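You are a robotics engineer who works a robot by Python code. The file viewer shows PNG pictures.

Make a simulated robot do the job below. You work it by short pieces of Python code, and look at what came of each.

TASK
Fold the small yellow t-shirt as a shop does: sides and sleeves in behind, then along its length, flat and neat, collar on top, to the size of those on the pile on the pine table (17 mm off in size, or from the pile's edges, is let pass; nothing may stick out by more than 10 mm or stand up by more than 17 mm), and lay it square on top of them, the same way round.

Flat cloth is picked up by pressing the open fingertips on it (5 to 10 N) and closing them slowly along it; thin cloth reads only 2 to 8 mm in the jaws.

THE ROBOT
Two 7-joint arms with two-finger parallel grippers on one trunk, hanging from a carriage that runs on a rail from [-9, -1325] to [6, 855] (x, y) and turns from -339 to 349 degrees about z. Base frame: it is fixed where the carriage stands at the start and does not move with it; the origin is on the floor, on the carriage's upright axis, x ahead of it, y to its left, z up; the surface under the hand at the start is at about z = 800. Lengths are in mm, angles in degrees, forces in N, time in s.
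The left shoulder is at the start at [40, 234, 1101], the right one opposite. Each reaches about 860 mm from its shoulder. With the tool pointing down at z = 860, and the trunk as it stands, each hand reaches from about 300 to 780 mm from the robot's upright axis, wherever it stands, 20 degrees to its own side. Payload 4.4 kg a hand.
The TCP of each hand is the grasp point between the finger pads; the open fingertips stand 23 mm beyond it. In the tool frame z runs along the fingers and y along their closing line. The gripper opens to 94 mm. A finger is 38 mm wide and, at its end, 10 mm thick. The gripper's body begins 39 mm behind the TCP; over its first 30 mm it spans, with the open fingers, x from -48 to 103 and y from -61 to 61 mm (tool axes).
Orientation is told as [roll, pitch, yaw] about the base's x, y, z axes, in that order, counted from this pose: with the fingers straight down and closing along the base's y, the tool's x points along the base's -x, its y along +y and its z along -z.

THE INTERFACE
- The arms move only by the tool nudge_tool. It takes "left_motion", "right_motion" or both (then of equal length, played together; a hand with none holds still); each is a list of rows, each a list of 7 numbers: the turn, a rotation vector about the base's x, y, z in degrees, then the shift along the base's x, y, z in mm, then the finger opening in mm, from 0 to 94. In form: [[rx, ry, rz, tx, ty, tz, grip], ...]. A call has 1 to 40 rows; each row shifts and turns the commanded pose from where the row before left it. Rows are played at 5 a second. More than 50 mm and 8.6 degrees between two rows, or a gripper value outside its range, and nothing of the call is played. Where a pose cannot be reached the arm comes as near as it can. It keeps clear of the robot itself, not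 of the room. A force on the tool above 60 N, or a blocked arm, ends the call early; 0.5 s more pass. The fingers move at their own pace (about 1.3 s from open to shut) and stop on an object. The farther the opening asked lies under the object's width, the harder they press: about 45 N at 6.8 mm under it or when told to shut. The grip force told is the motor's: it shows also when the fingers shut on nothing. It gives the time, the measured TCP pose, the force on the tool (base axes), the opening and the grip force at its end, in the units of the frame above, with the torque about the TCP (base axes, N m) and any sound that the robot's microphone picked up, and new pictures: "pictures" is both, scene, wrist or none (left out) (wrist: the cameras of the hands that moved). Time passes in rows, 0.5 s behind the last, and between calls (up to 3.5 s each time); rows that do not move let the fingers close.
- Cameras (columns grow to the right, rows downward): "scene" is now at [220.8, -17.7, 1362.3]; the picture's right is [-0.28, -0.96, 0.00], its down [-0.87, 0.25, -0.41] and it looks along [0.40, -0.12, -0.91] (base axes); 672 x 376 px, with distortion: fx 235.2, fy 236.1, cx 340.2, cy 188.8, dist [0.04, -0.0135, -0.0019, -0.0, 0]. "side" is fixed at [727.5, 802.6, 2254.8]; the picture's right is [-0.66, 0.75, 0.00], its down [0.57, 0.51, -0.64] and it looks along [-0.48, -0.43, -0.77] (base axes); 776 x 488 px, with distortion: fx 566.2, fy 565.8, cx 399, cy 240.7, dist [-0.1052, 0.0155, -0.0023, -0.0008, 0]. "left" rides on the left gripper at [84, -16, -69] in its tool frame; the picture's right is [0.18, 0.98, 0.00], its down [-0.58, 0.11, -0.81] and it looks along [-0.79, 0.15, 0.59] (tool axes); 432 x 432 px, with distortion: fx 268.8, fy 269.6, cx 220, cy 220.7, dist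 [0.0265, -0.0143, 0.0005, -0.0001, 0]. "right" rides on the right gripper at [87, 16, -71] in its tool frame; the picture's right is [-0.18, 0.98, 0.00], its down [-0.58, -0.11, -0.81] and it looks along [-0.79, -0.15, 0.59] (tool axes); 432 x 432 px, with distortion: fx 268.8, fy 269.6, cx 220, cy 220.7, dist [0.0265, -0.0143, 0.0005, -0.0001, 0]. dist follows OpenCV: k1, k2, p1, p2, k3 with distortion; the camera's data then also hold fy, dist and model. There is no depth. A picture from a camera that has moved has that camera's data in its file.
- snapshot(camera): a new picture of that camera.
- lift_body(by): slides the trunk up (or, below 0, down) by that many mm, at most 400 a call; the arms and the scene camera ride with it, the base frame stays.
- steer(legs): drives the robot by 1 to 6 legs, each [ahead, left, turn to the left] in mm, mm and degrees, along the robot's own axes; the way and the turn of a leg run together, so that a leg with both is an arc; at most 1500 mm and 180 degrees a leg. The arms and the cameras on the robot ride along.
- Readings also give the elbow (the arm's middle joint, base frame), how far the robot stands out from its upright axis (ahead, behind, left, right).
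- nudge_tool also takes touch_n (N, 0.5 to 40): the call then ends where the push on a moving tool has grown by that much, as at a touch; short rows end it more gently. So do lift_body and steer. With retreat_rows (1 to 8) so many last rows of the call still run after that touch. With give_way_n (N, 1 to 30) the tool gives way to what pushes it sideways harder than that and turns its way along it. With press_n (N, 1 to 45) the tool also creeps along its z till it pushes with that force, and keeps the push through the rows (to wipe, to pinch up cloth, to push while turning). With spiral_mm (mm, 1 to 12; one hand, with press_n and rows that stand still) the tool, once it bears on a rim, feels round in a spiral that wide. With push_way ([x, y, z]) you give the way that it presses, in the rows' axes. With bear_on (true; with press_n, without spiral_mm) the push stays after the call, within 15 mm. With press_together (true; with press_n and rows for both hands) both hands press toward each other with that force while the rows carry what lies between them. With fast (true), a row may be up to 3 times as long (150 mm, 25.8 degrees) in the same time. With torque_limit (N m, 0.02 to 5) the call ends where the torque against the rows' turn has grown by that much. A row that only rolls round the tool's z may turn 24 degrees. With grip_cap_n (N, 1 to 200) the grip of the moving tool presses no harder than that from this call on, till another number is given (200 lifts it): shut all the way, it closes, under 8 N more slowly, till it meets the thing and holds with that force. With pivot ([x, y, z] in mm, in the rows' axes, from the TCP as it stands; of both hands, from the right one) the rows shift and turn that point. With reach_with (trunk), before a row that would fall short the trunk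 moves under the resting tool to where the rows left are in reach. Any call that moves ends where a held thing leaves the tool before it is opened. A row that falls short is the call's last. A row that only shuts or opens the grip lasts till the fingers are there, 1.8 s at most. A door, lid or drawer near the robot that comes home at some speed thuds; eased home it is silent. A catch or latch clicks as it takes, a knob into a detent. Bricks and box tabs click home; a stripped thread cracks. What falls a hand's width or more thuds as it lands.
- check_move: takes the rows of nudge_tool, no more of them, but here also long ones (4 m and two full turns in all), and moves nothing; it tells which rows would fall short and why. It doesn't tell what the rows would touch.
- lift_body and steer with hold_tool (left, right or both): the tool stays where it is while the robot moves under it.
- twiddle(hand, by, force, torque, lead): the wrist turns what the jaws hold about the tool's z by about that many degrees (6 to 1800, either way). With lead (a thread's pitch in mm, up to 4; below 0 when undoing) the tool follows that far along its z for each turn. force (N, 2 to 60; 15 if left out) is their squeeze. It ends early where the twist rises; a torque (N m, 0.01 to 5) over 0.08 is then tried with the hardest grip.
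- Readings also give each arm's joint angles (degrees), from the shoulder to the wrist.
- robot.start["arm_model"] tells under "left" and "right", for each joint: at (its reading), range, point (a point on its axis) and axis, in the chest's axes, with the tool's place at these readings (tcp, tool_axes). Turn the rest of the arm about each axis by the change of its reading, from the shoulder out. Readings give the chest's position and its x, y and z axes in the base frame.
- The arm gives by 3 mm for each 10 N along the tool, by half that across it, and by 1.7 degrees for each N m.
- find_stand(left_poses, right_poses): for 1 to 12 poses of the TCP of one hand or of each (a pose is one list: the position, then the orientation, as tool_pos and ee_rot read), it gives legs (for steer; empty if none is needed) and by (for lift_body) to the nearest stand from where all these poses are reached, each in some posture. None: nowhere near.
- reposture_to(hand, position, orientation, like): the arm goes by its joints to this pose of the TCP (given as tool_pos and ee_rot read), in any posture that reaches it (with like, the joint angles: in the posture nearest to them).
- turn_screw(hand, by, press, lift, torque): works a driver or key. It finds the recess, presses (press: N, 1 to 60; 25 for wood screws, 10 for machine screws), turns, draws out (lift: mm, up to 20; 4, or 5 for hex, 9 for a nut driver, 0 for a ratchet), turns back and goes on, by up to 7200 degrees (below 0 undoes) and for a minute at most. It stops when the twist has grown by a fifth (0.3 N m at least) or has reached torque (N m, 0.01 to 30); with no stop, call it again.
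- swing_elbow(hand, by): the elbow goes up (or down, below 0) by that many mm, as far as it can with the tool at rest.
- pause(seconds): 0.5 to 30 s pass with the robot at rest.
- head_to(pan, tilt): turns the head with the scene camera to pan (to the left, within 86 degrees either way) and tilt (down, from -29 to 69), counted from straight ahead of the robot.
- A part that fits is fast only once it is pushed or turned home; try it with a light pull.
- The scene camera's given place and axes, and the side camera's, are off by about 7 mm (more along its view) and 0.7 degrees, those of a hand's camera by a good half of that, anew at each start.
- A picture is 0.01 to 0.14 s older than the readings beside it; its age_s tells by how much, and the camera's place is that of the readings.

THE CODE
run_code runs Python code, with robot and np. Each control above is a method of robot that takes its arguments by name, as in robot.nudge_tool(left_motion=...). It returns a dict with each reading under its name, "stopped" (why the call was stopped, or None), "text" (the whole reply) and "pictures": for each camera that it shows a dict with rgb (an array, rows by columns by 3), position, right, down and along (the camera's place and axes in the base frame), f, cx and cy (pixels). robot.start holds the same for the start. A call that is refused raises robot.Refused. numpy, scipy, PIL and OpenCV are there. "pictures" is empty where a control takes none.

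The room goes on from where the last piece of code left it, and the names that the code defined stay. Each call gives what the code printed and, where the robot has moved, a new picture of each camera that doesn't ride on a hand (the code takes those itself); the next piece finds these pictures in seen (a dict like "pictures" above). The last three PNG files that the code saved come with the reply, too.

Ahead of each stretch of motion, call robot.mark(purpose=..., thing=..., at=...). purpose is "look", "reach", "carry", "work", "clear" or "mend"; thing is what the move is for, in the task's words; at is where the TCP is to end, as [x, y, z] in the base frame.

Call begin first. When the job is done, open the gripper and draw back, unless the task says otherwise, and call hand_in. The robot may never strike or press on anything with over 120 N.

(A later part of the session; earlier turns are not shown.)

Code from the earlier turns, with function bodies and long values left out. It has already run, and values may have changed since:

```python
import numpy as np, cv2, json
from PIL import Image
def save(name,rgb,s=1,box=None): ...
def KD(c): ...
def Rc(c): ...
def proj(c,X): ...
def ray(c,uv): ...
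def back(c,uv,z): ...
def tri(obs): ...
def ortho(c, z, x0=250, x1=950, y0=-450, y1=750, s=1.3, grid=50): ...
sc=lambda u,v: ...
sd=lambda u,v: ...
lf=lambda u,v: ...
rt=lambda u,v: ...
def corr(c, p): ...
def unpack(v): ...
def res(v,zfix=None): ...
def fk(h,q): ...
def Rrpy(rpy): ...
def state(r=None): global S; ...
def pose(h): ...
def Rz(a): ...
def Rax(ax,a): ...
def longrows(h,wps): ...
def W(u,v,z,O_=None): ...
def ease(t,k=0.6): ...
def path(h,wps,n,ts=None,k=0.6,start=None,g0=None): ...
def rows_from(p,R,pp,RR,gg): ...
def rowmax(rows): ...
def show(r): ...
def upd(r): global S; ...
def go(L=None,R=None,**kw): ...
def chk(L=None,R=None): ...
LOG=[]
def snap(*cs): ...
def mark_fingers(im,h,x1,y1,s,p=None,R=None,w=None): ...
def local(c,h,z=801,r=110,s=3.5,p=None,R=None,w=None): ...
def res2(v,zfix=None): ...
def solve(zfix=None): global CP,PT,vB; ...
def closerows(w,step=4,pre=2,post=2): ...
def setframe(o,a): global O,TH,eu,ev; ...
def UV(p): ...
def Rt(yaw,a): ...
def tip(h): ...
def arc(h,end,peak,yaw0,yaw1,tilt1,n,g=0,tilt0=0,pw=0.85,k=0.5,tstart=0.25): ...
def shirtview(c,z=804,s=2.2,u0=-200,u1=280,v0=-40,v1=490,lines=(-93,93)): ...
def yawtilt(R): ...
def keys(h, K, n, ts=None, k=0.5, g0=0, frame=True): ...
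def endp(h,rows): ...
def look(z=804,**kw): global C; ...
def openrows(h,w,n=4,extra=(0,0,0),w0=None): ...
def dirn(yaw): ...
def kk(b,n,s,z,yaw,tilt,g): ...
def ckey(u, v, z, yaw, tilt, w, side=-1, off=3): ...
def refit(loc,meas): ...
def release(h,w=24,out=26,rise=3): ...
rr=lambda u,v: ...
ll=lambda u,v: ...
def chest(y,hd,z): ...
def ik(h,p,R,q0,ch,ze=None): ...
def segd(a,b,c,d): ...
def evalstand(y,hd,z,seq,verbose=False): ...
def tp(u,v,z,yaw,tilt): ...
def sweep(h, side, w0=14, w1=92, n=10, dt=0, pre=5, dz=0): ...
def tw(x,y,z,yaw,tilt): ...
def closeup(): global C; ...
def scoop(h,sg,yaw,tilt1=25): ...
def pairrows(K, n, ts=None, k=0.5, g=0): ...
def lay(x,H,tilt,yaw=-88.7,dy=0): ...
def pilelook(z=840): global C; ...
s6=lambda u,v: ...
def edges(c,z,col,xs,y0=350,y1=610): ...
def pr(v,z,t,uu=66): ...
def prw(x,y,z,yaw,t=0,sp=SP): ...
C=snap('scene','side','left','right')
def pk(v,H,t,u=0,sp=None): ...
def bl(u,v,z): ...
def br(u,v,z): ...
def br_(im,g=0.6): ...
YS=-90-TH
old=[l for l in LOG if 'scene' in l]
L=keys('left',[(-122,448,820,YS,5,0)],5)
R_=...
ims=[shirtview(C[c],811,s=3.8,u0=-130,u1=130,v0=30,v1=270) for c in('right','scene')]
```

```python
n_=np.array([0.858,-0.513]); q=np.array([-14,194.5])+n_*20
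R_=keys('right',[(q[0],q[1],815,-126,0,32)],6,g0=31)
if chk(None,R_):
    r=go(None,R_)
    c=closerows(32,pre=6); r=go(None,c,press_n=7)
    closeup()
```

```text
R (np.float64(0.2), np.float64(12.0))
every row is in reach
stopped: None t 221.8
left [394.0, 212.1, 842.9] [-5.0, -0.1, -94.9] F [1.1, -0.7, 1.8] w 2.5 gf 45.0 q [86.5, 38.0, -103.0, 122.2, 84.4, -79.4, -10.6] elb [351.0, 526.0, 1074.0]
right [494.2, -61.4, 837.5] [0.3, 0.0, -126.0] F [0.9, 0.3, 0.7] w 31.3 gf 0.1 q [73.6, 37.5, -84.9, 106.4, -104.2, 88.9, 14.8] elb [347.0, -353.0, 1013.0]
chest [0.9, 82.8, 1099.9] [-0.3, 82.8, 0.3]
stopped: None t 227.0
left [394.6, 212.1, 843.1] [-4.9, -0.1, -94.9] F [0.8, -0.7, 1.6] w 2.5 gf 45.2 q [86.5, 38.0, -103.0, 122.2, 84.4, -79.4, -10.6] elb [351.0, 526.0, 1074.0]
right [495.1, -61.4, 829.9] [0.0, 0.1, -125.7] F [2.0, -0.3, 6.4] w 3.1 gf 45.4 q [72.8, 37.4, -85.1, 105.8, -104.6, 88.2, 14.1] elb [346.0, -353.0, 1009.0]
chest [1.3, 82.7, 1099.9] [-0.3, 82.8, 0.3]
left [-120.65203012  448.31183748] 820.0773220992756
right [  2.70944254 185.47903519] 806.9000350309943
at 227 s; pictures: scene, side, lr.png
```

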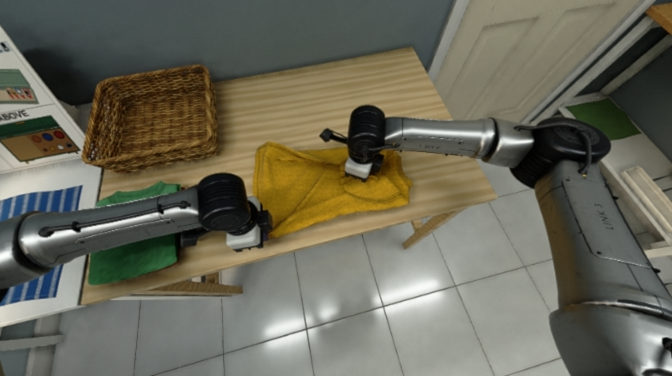

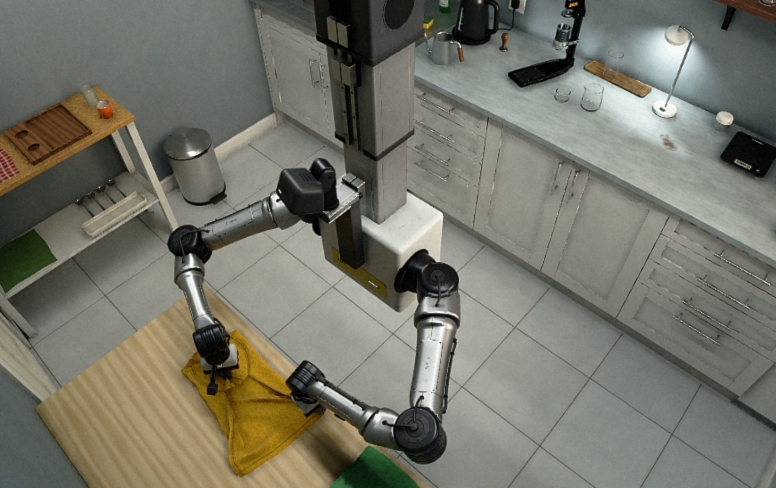

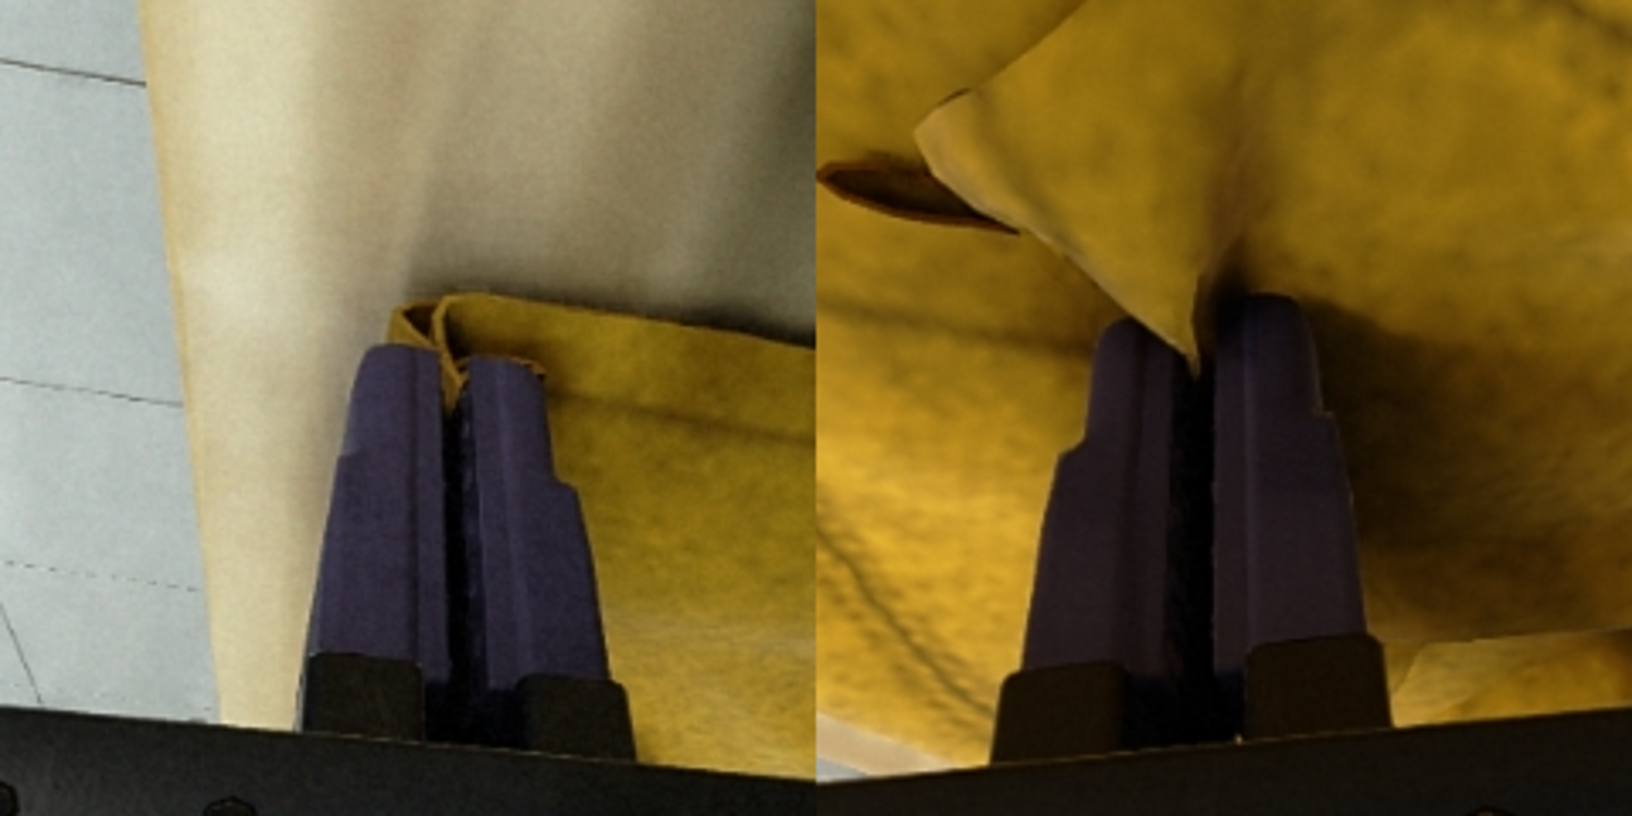

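```python
robot.mark(purpose="mend",thing="far sleeve of the yellow t-shirt: open it",at=[float(x) for x in W(205,166,835)])
R_=keys('right',[(12,184,832,-124,0,0),(62,180,856,-110,4,0)],7)
if chk(None,R_):
    r=go(None,R_)
    look(z=806,u0=-200,u1=280,v0=-20,v1=520,s=2.0)
```

```text
R (np.float64(5.2), np.float64(19.2))
every row is in reach
stopped: None t 230.0
left [394.0, 212.1, 842.9] [-5.0, -0.1, -94.9] F [0.7, -0.4, 0.8] w 2.5 gf 45.1 q [86.5, 38.0, -103.0, 122.2, 84.4, -79.5, -10.6] elb [351.0, 526.0, 1074.0]
right [552.7, -71.7, 875.5] [-4.0, -0.2, -110.3] F [0.7, -0.2, 0.4] w 3.1 gf 45.7 q [78.0, 34.2, -82.4, 92.5, -96.0, 92.2, -11.7] elb [364.0, -334.0, 1036.0]
chest [0.9, 82.8, 1099.9] [-0.3, 82.8, 0.3]
at 230 s; pictures: scene, side, lr.png, o1.png, o2.png
```

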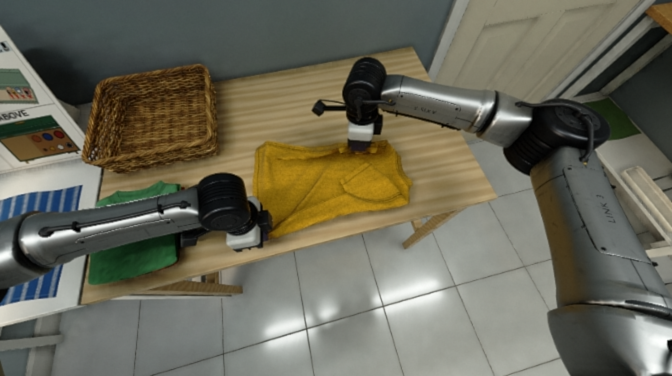

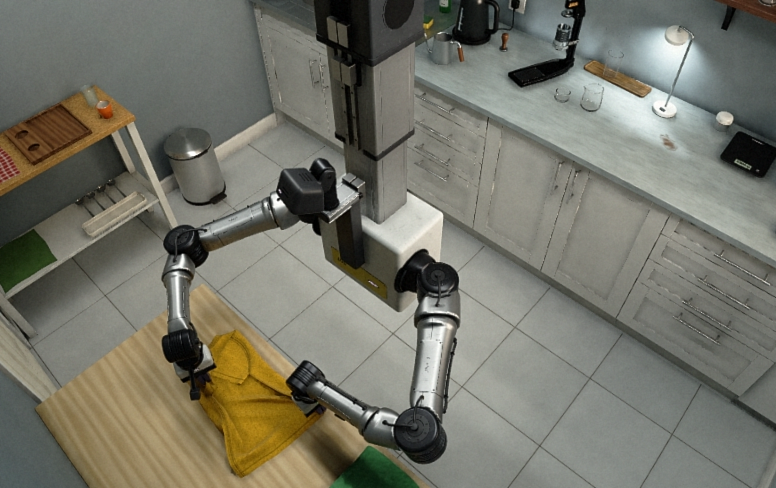

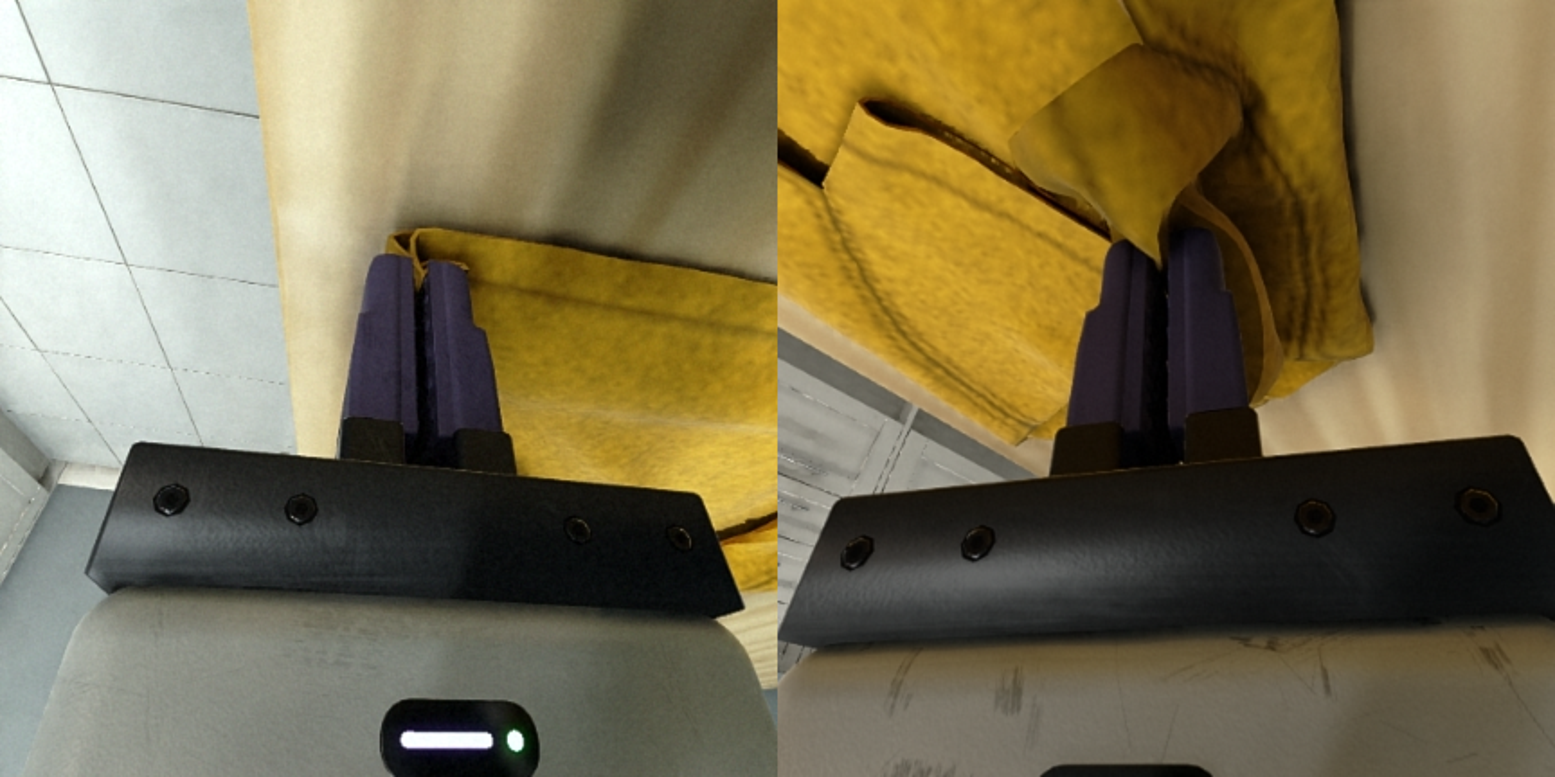

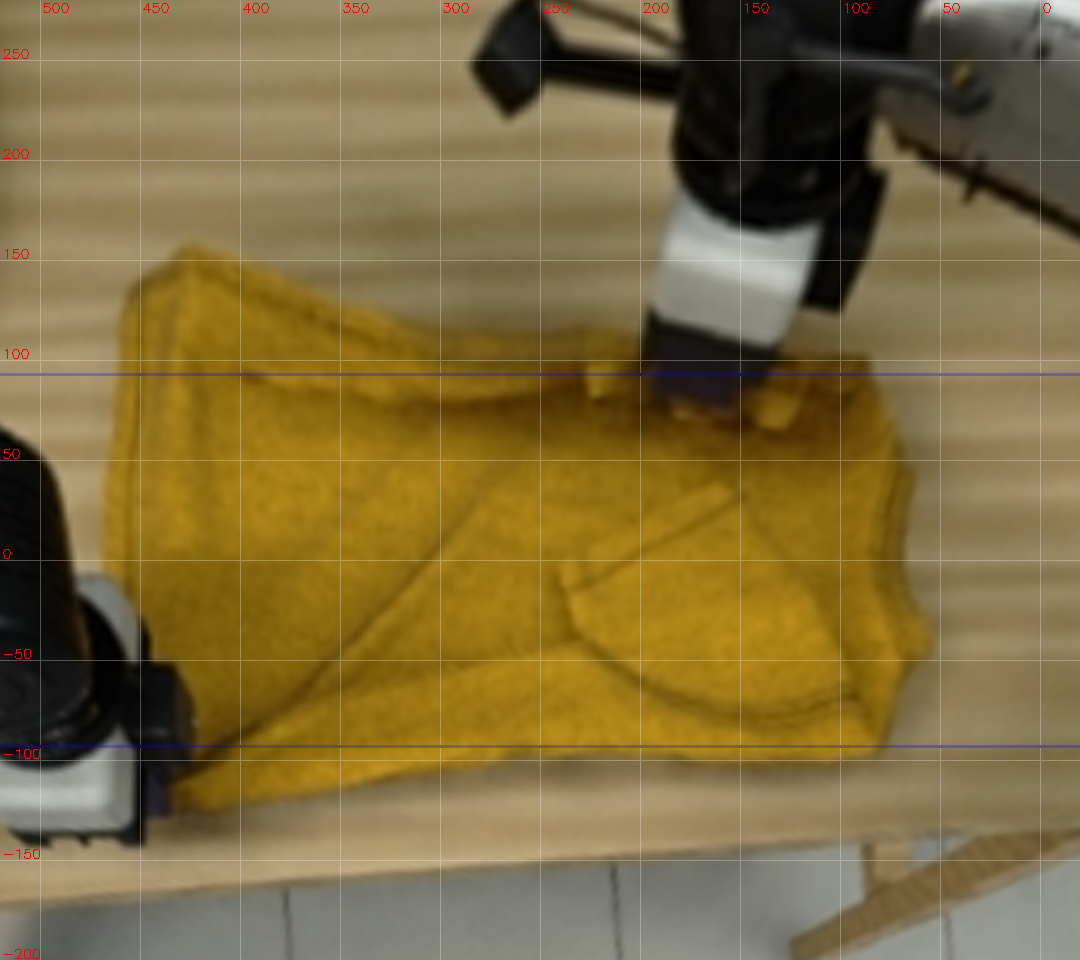

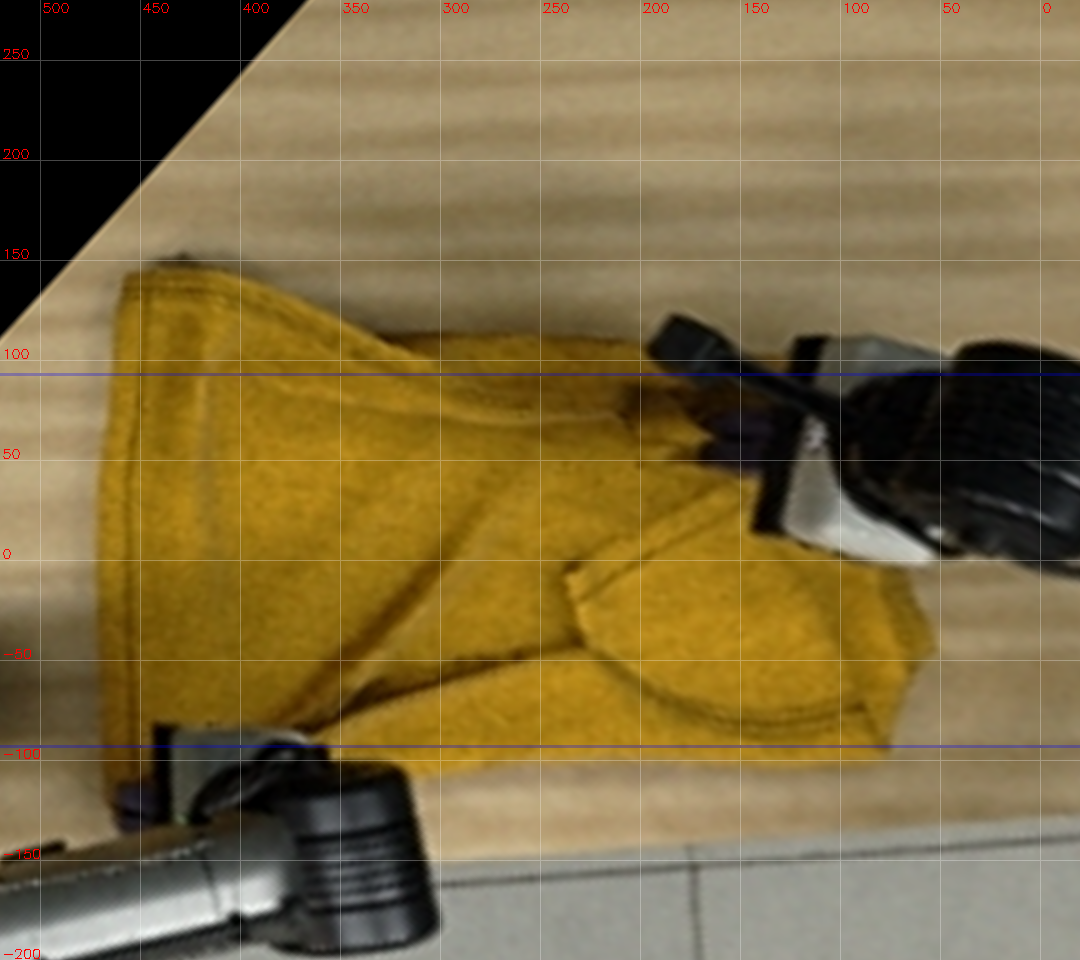

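```python
R_=keys('right',[(130,175,862,-90,8,0),(186,168,840,-73,12,0),(212,164,812,-66,15,0)],13,k=0.4)
if chk(None,R_):
    r=go(None,R_)
    look(z=804,u0=-200,u1=280,v0=-20,v1=520,s=2.0)
```

```text
R (np.float64(5.5), np.float64(18.8))
right hand would fall short: row 12, 13 (row 12: the arm is stretched; short by 8.0 mm and 1.0 degrees; no clear posture reaches the last pose from here; it does with the tool turned by [12.0, -27.0, 0.0] degrees about the base axes; with reach_with the robot looks for a place from which the rows are in reach)
at 230 s; pictures: scene, side
```

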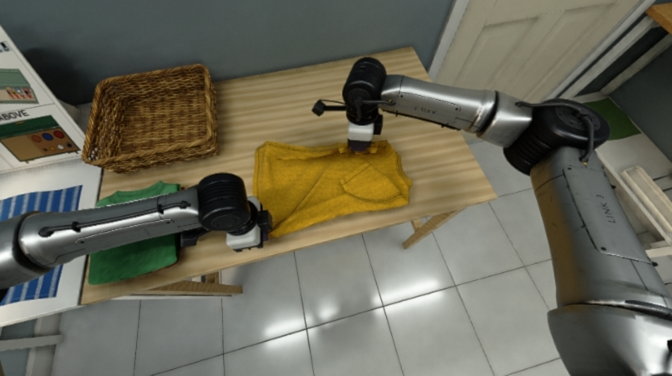

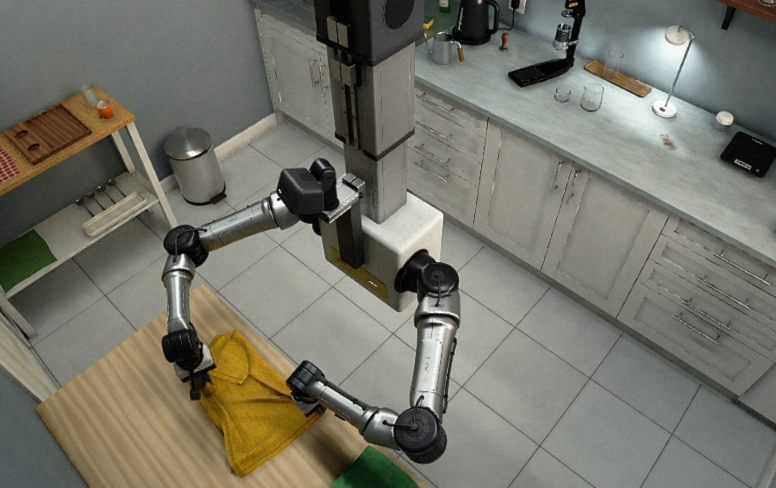

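```python
R_=keys('right',[(130,175,862,-90,5,0),(186,168,840,-73,5,0),(212,164,812,-66,4,0)],13,k=0.4)
if chk(None,R_):
    r=go(None,R_)
    look(z=804,u0=-200,u1=280,v0=-20,v1=520,s=2.0)
```

```text
R (np.float64(5.4), np.float64(18.5))
every row is in reach
stopped: None t 233.1
left [394.1, 212.1, 842.9] [-4.9, -0.1, -94.9] F [1.4, -0.9, 0.3] w 2.5 gf 44.8 q [86.5, 38.0, -103.0, 122.2, 84.4, -79.4, -10.6] elb [351.0, 526.0, 1074.0]
right [702.1, -98.7, 835.0] [-3.7, 0.1, -66.2] F [-1.0, 0.4, 1.5] w 3.1 gf 44.9 q [79.8, 13.9, -85.5, 39.6, -97.6, 87.4, -87.8] elb [408.0, -209.0, 1037.0]
chest [0.9, 82.9, 1099.9] [-0.3, 82.8, 0.3]
at 233 s; pictures: scene, side, lr.png, o1.png, o2.png
```

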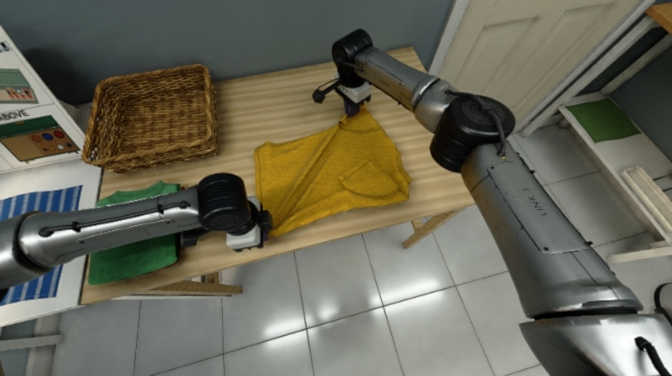

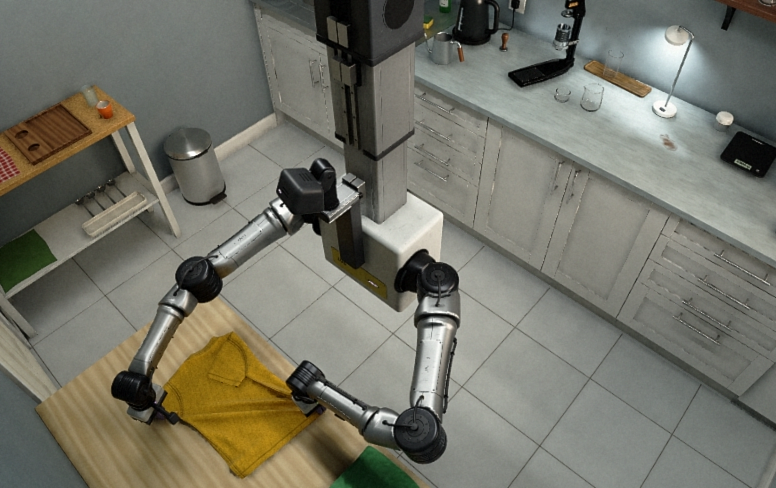

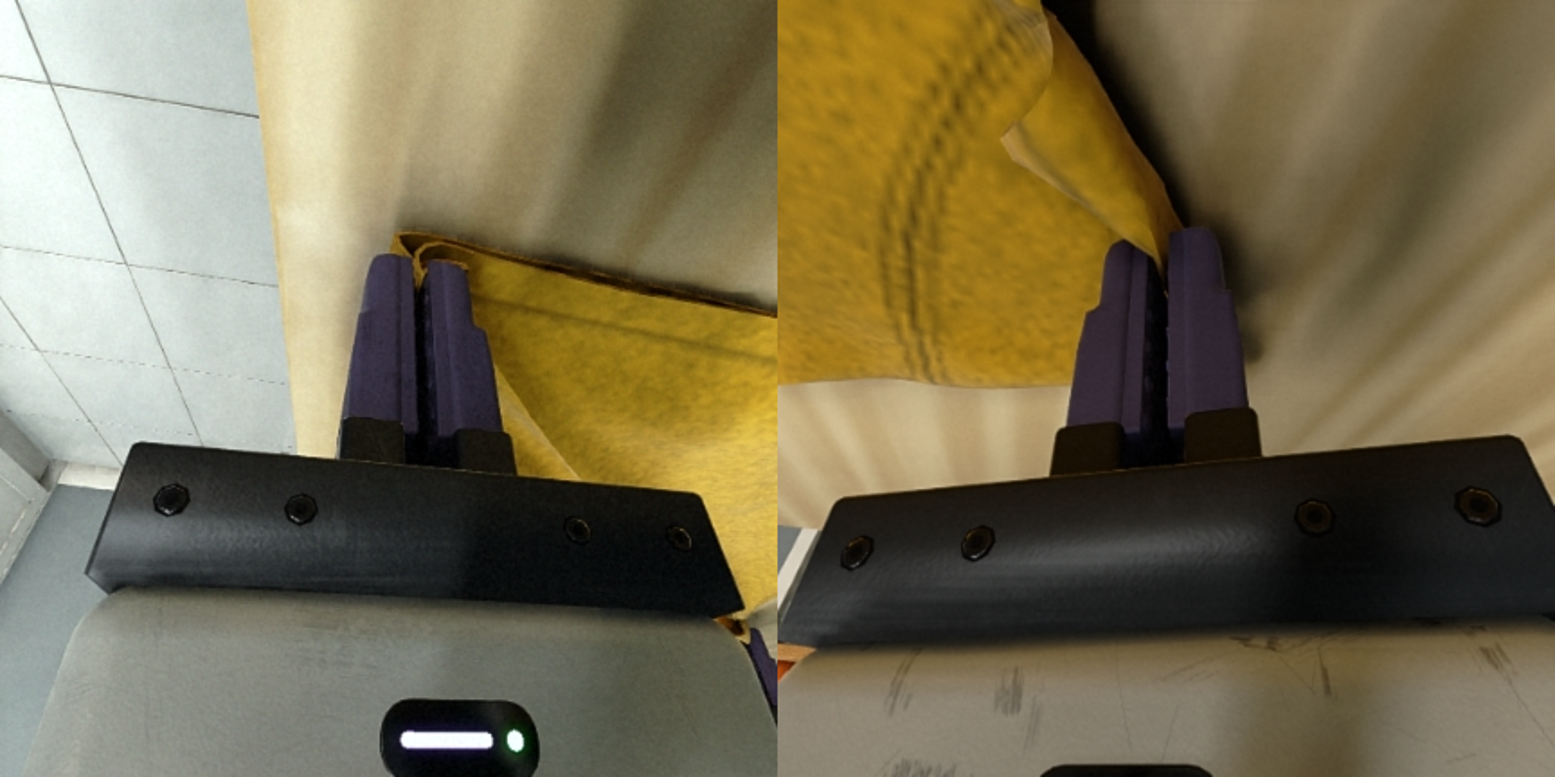

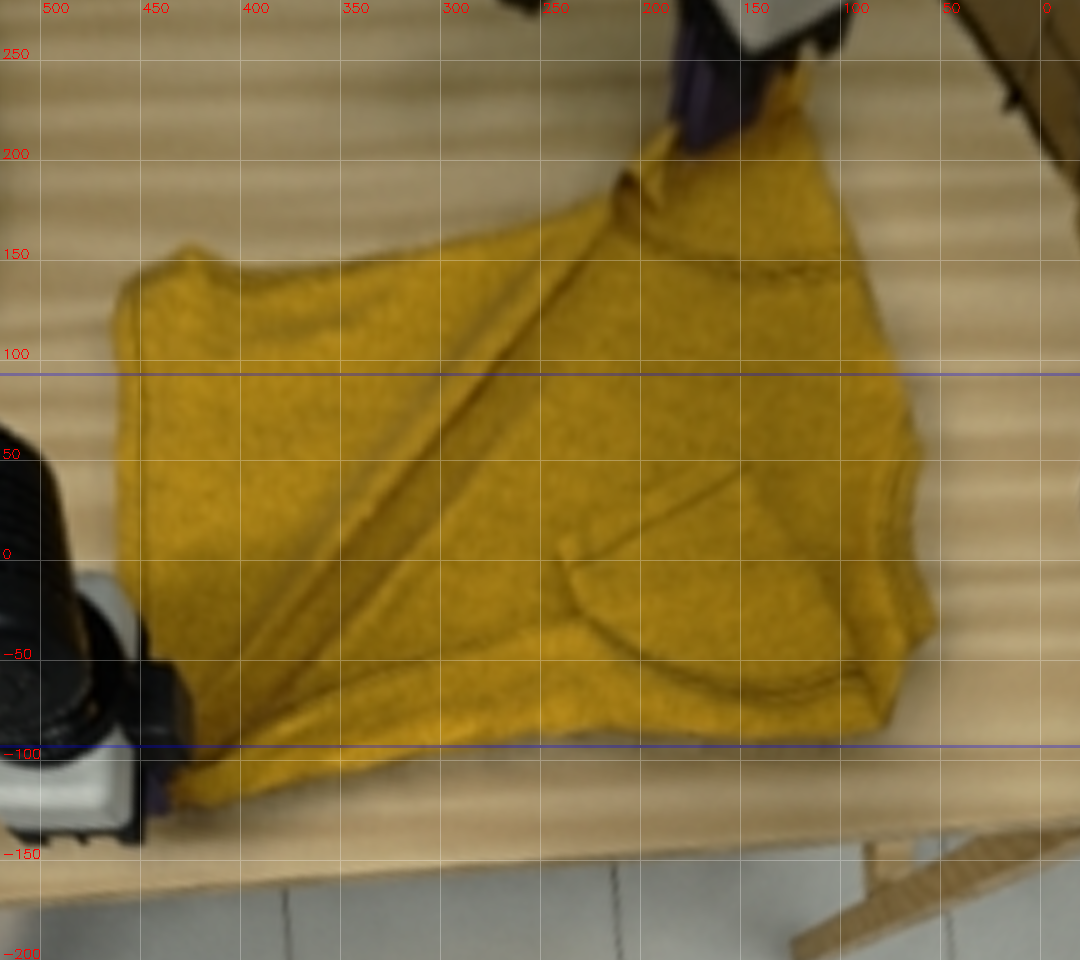

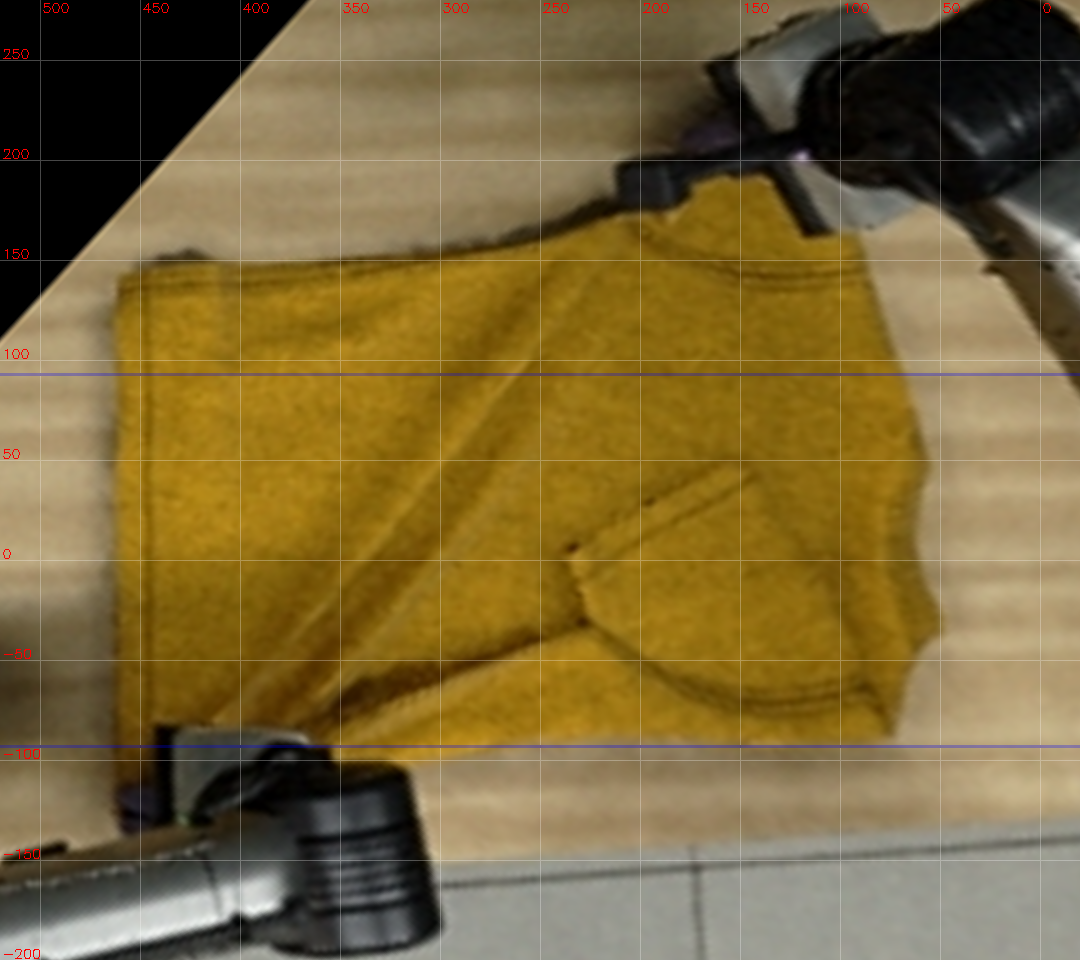

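```python
robot.mark(purpose="mend",thing="near sleeve of the yellow t-shirt",at=[float(x) for x in W(14,186,880)])
R_=keys('right',[(217,167,812,-66,2,14),(226,172,814,-66,0,26),(228,173,845,-66,0,30),(130,180,880,-66,0,32),(14,186,862,-66,0,32)],21,ts=[0.6,1.3,2.1,3.2,4.4],k=0.2)
if chk(None,R_):
    r=go(None,R_)
    look(z=804,u0=-200,u1=280,v0=-20,v1=520,s=2.0)
    ims=[shirtview(C[c],808,s=3.8,u0=-130,u1=130,v0=30,v1=270) for c in('right','scene')]
    Image.fromarray(br_(np.hstack(ims),0.75)).save('lr.png')
```

```text
R (np.float64(0.8), np.float64(27.4))
every row is in reach
stopped: None t 237.8
left [394.3, 212.1, 842.9] [-4.9, -0.1, -94.9] F [0.7, -1.1, 1.0] w 2.5 gf 44.9 q [86.5, 38.0, -103.0, 122.2, 84.4, -79.4, -10.6] elb [351.0, 526.0, 1074.0]
right [505.2, -60.9, 884.9] [-0.1, -0.1, -65.8] F [1.5, 0.5, 0.8] w 31.0 gf 0.0 q [79.4, 37.2, -84.7, 105.5, -98.4, 91.3, -46.0] elb [356.0, -351.0, 1045.0]
chest [1.0, 82.7, 1099.9] [-0.3, 82.8, 0.3]
at 238 s; pictures: scene, side, o1.png, o2.png, lr.png
```

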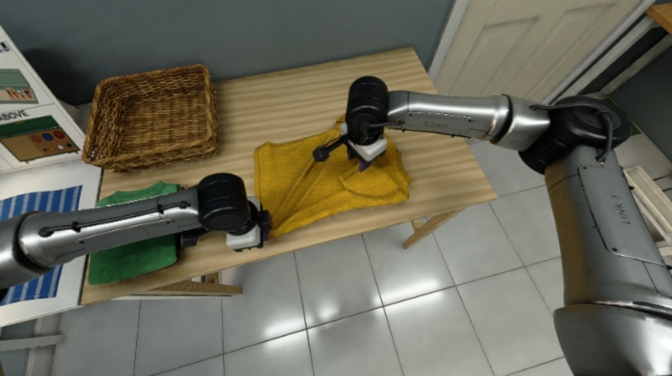

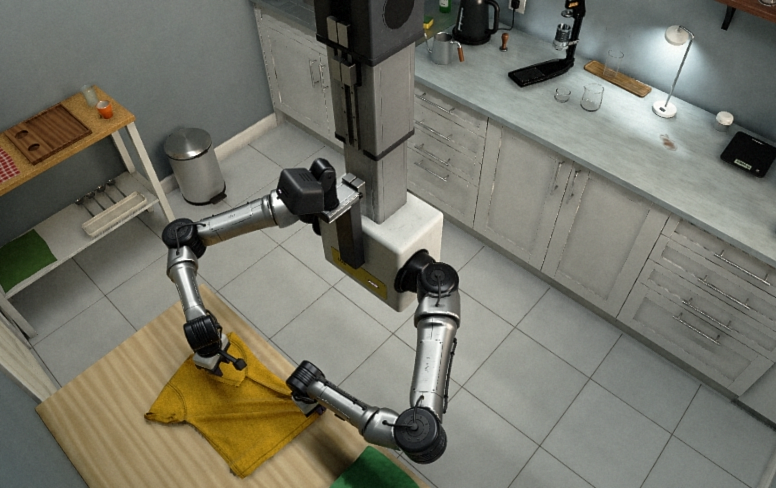

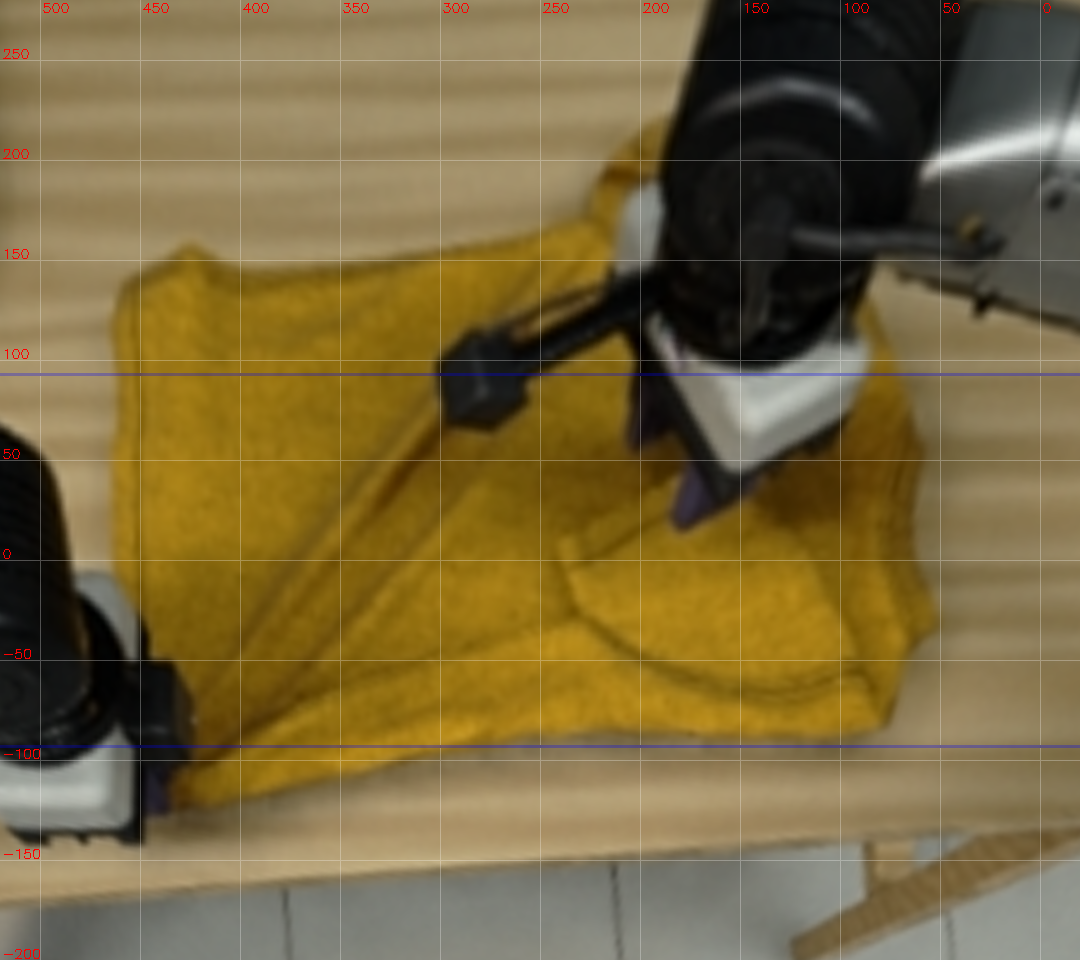

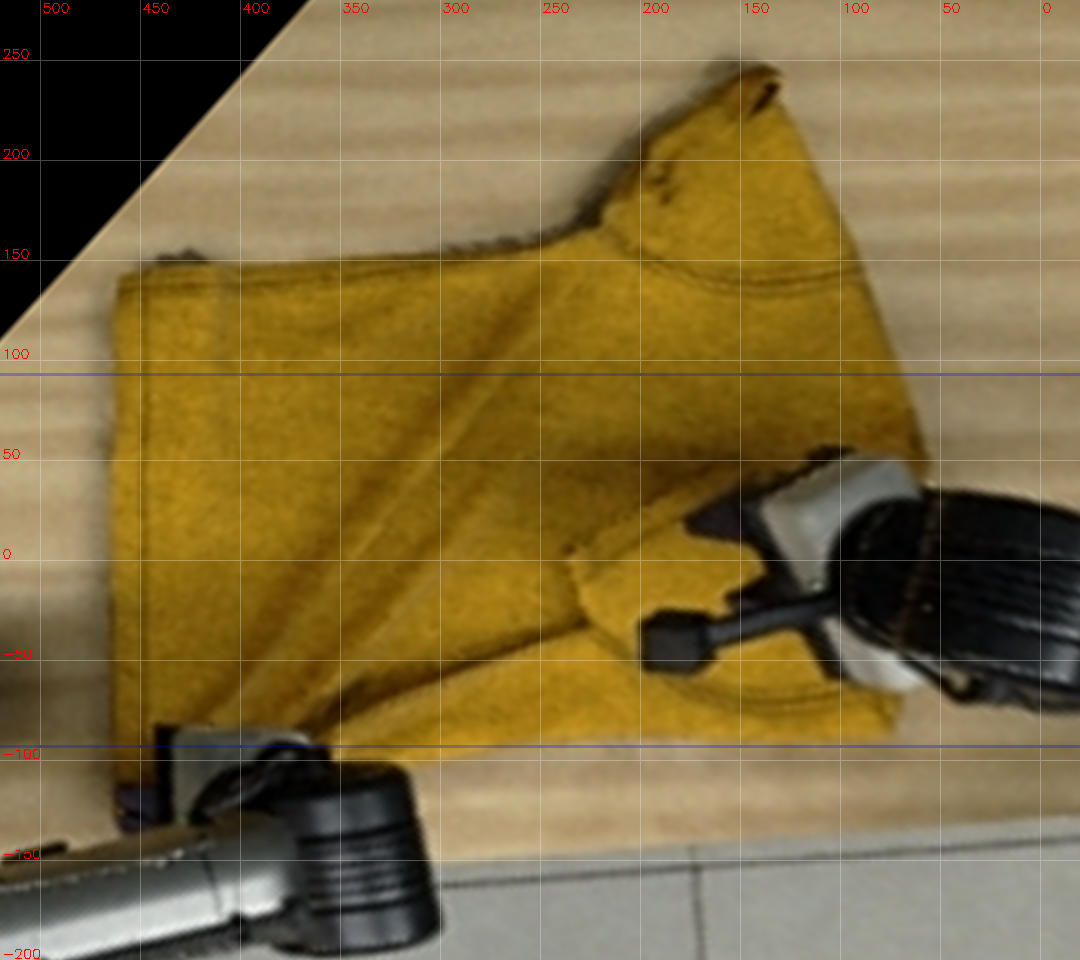

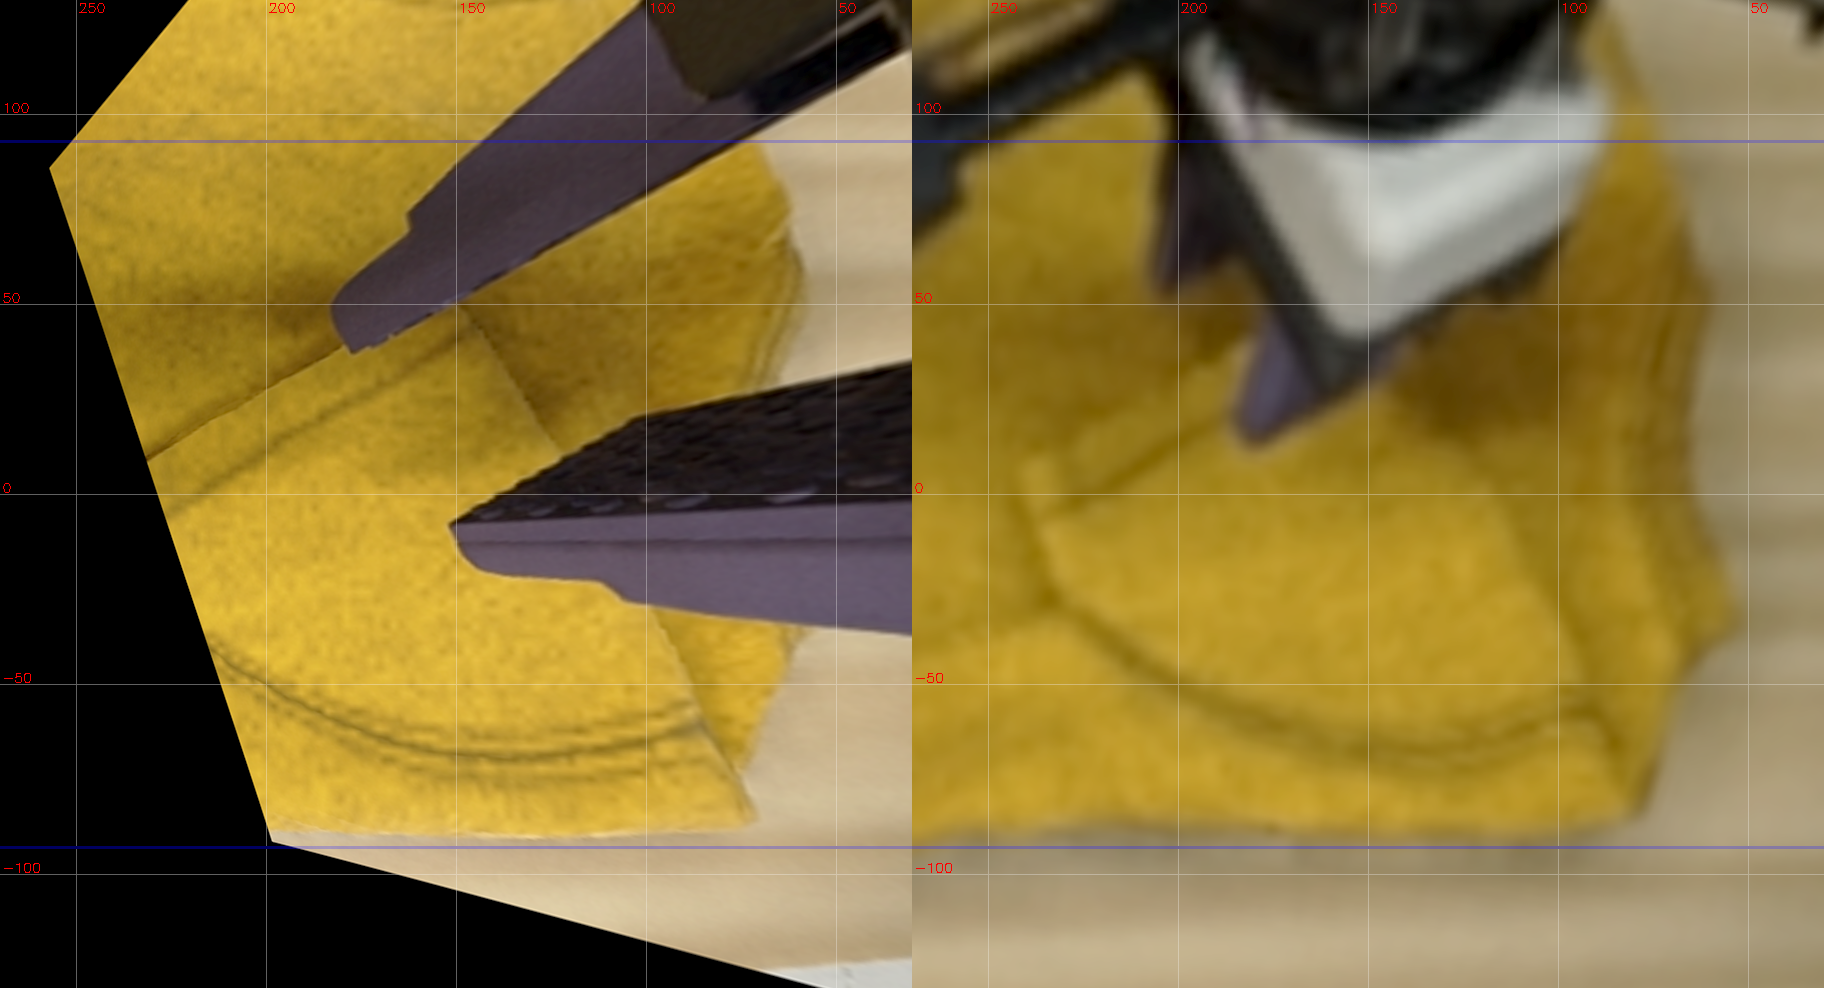

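```python
R_=keys('right',[(11.5,185.3,812,-66,0,32)],6,g0=31)
if chk(None,R_):
    r=go(None,R_)
    c=closerows(32,pre=6); r=go(None,c,press_n=7)
    look(z=804,u0=-200,u1=280,v0=-20,v1=520,s=2.0); print(UV(tip('right')))
```

```text
R (np.float64(0.1), np.float64(10.4))
every row is in reach
stopped: None t 239.3
left [394.0, 212.1, 842.9] [-5.0, -0.1, -94.9] F [0.5, -1.1, 0.9] w 2.5 gf 45.2 q [86.5, 38.0, -103.0, 122.2, 84.4, -79.4, -10.6] elb [351.0, 526.0, 1074.0]
right [503.0, -61.3, 834.5] [-0.2, -0.1, -65.8] F [-0.4, -1.3, 2.0] w 31.0 gf 0.1 q [75.1, 36.9, -87.0, 104.1, -102.9, 87.4, -46.7] elb [351.0, -349.0, 1020.0]
chest [0.8, 82.8, 1099.9] [-0.3, 82.8, 0.3]
stopped: None t 244.3
left [394.5, 211.8, 843.0] [-4.9, -0.1, -94.9] F [0.5, -1.0, 0.9] w 2.5 gf 44.6 q [86.5, 38.0, -103.0, 122.2, 84.4, -79.4, -10.6] elb [351.0, 526.0, 1074.0]
right [503.1, -61.2, 828.0] [0.0, -0.2, -66.2] F [1.5, -0.2, 7.4] w 4.7 gf 45.5 q [74.5, 36.8, -87.2, 104.0, -103.8, 86.8, -46.3] elb [351.0, -349.0, 1016.0]
chest [1.2, 82.6, 1099.9] [-0.3, 82.8, 0.3]
[ 12.01252308 185.47930761]
at 244 s; pictures: scene, side, lr.png, o1.png, o2.png
```

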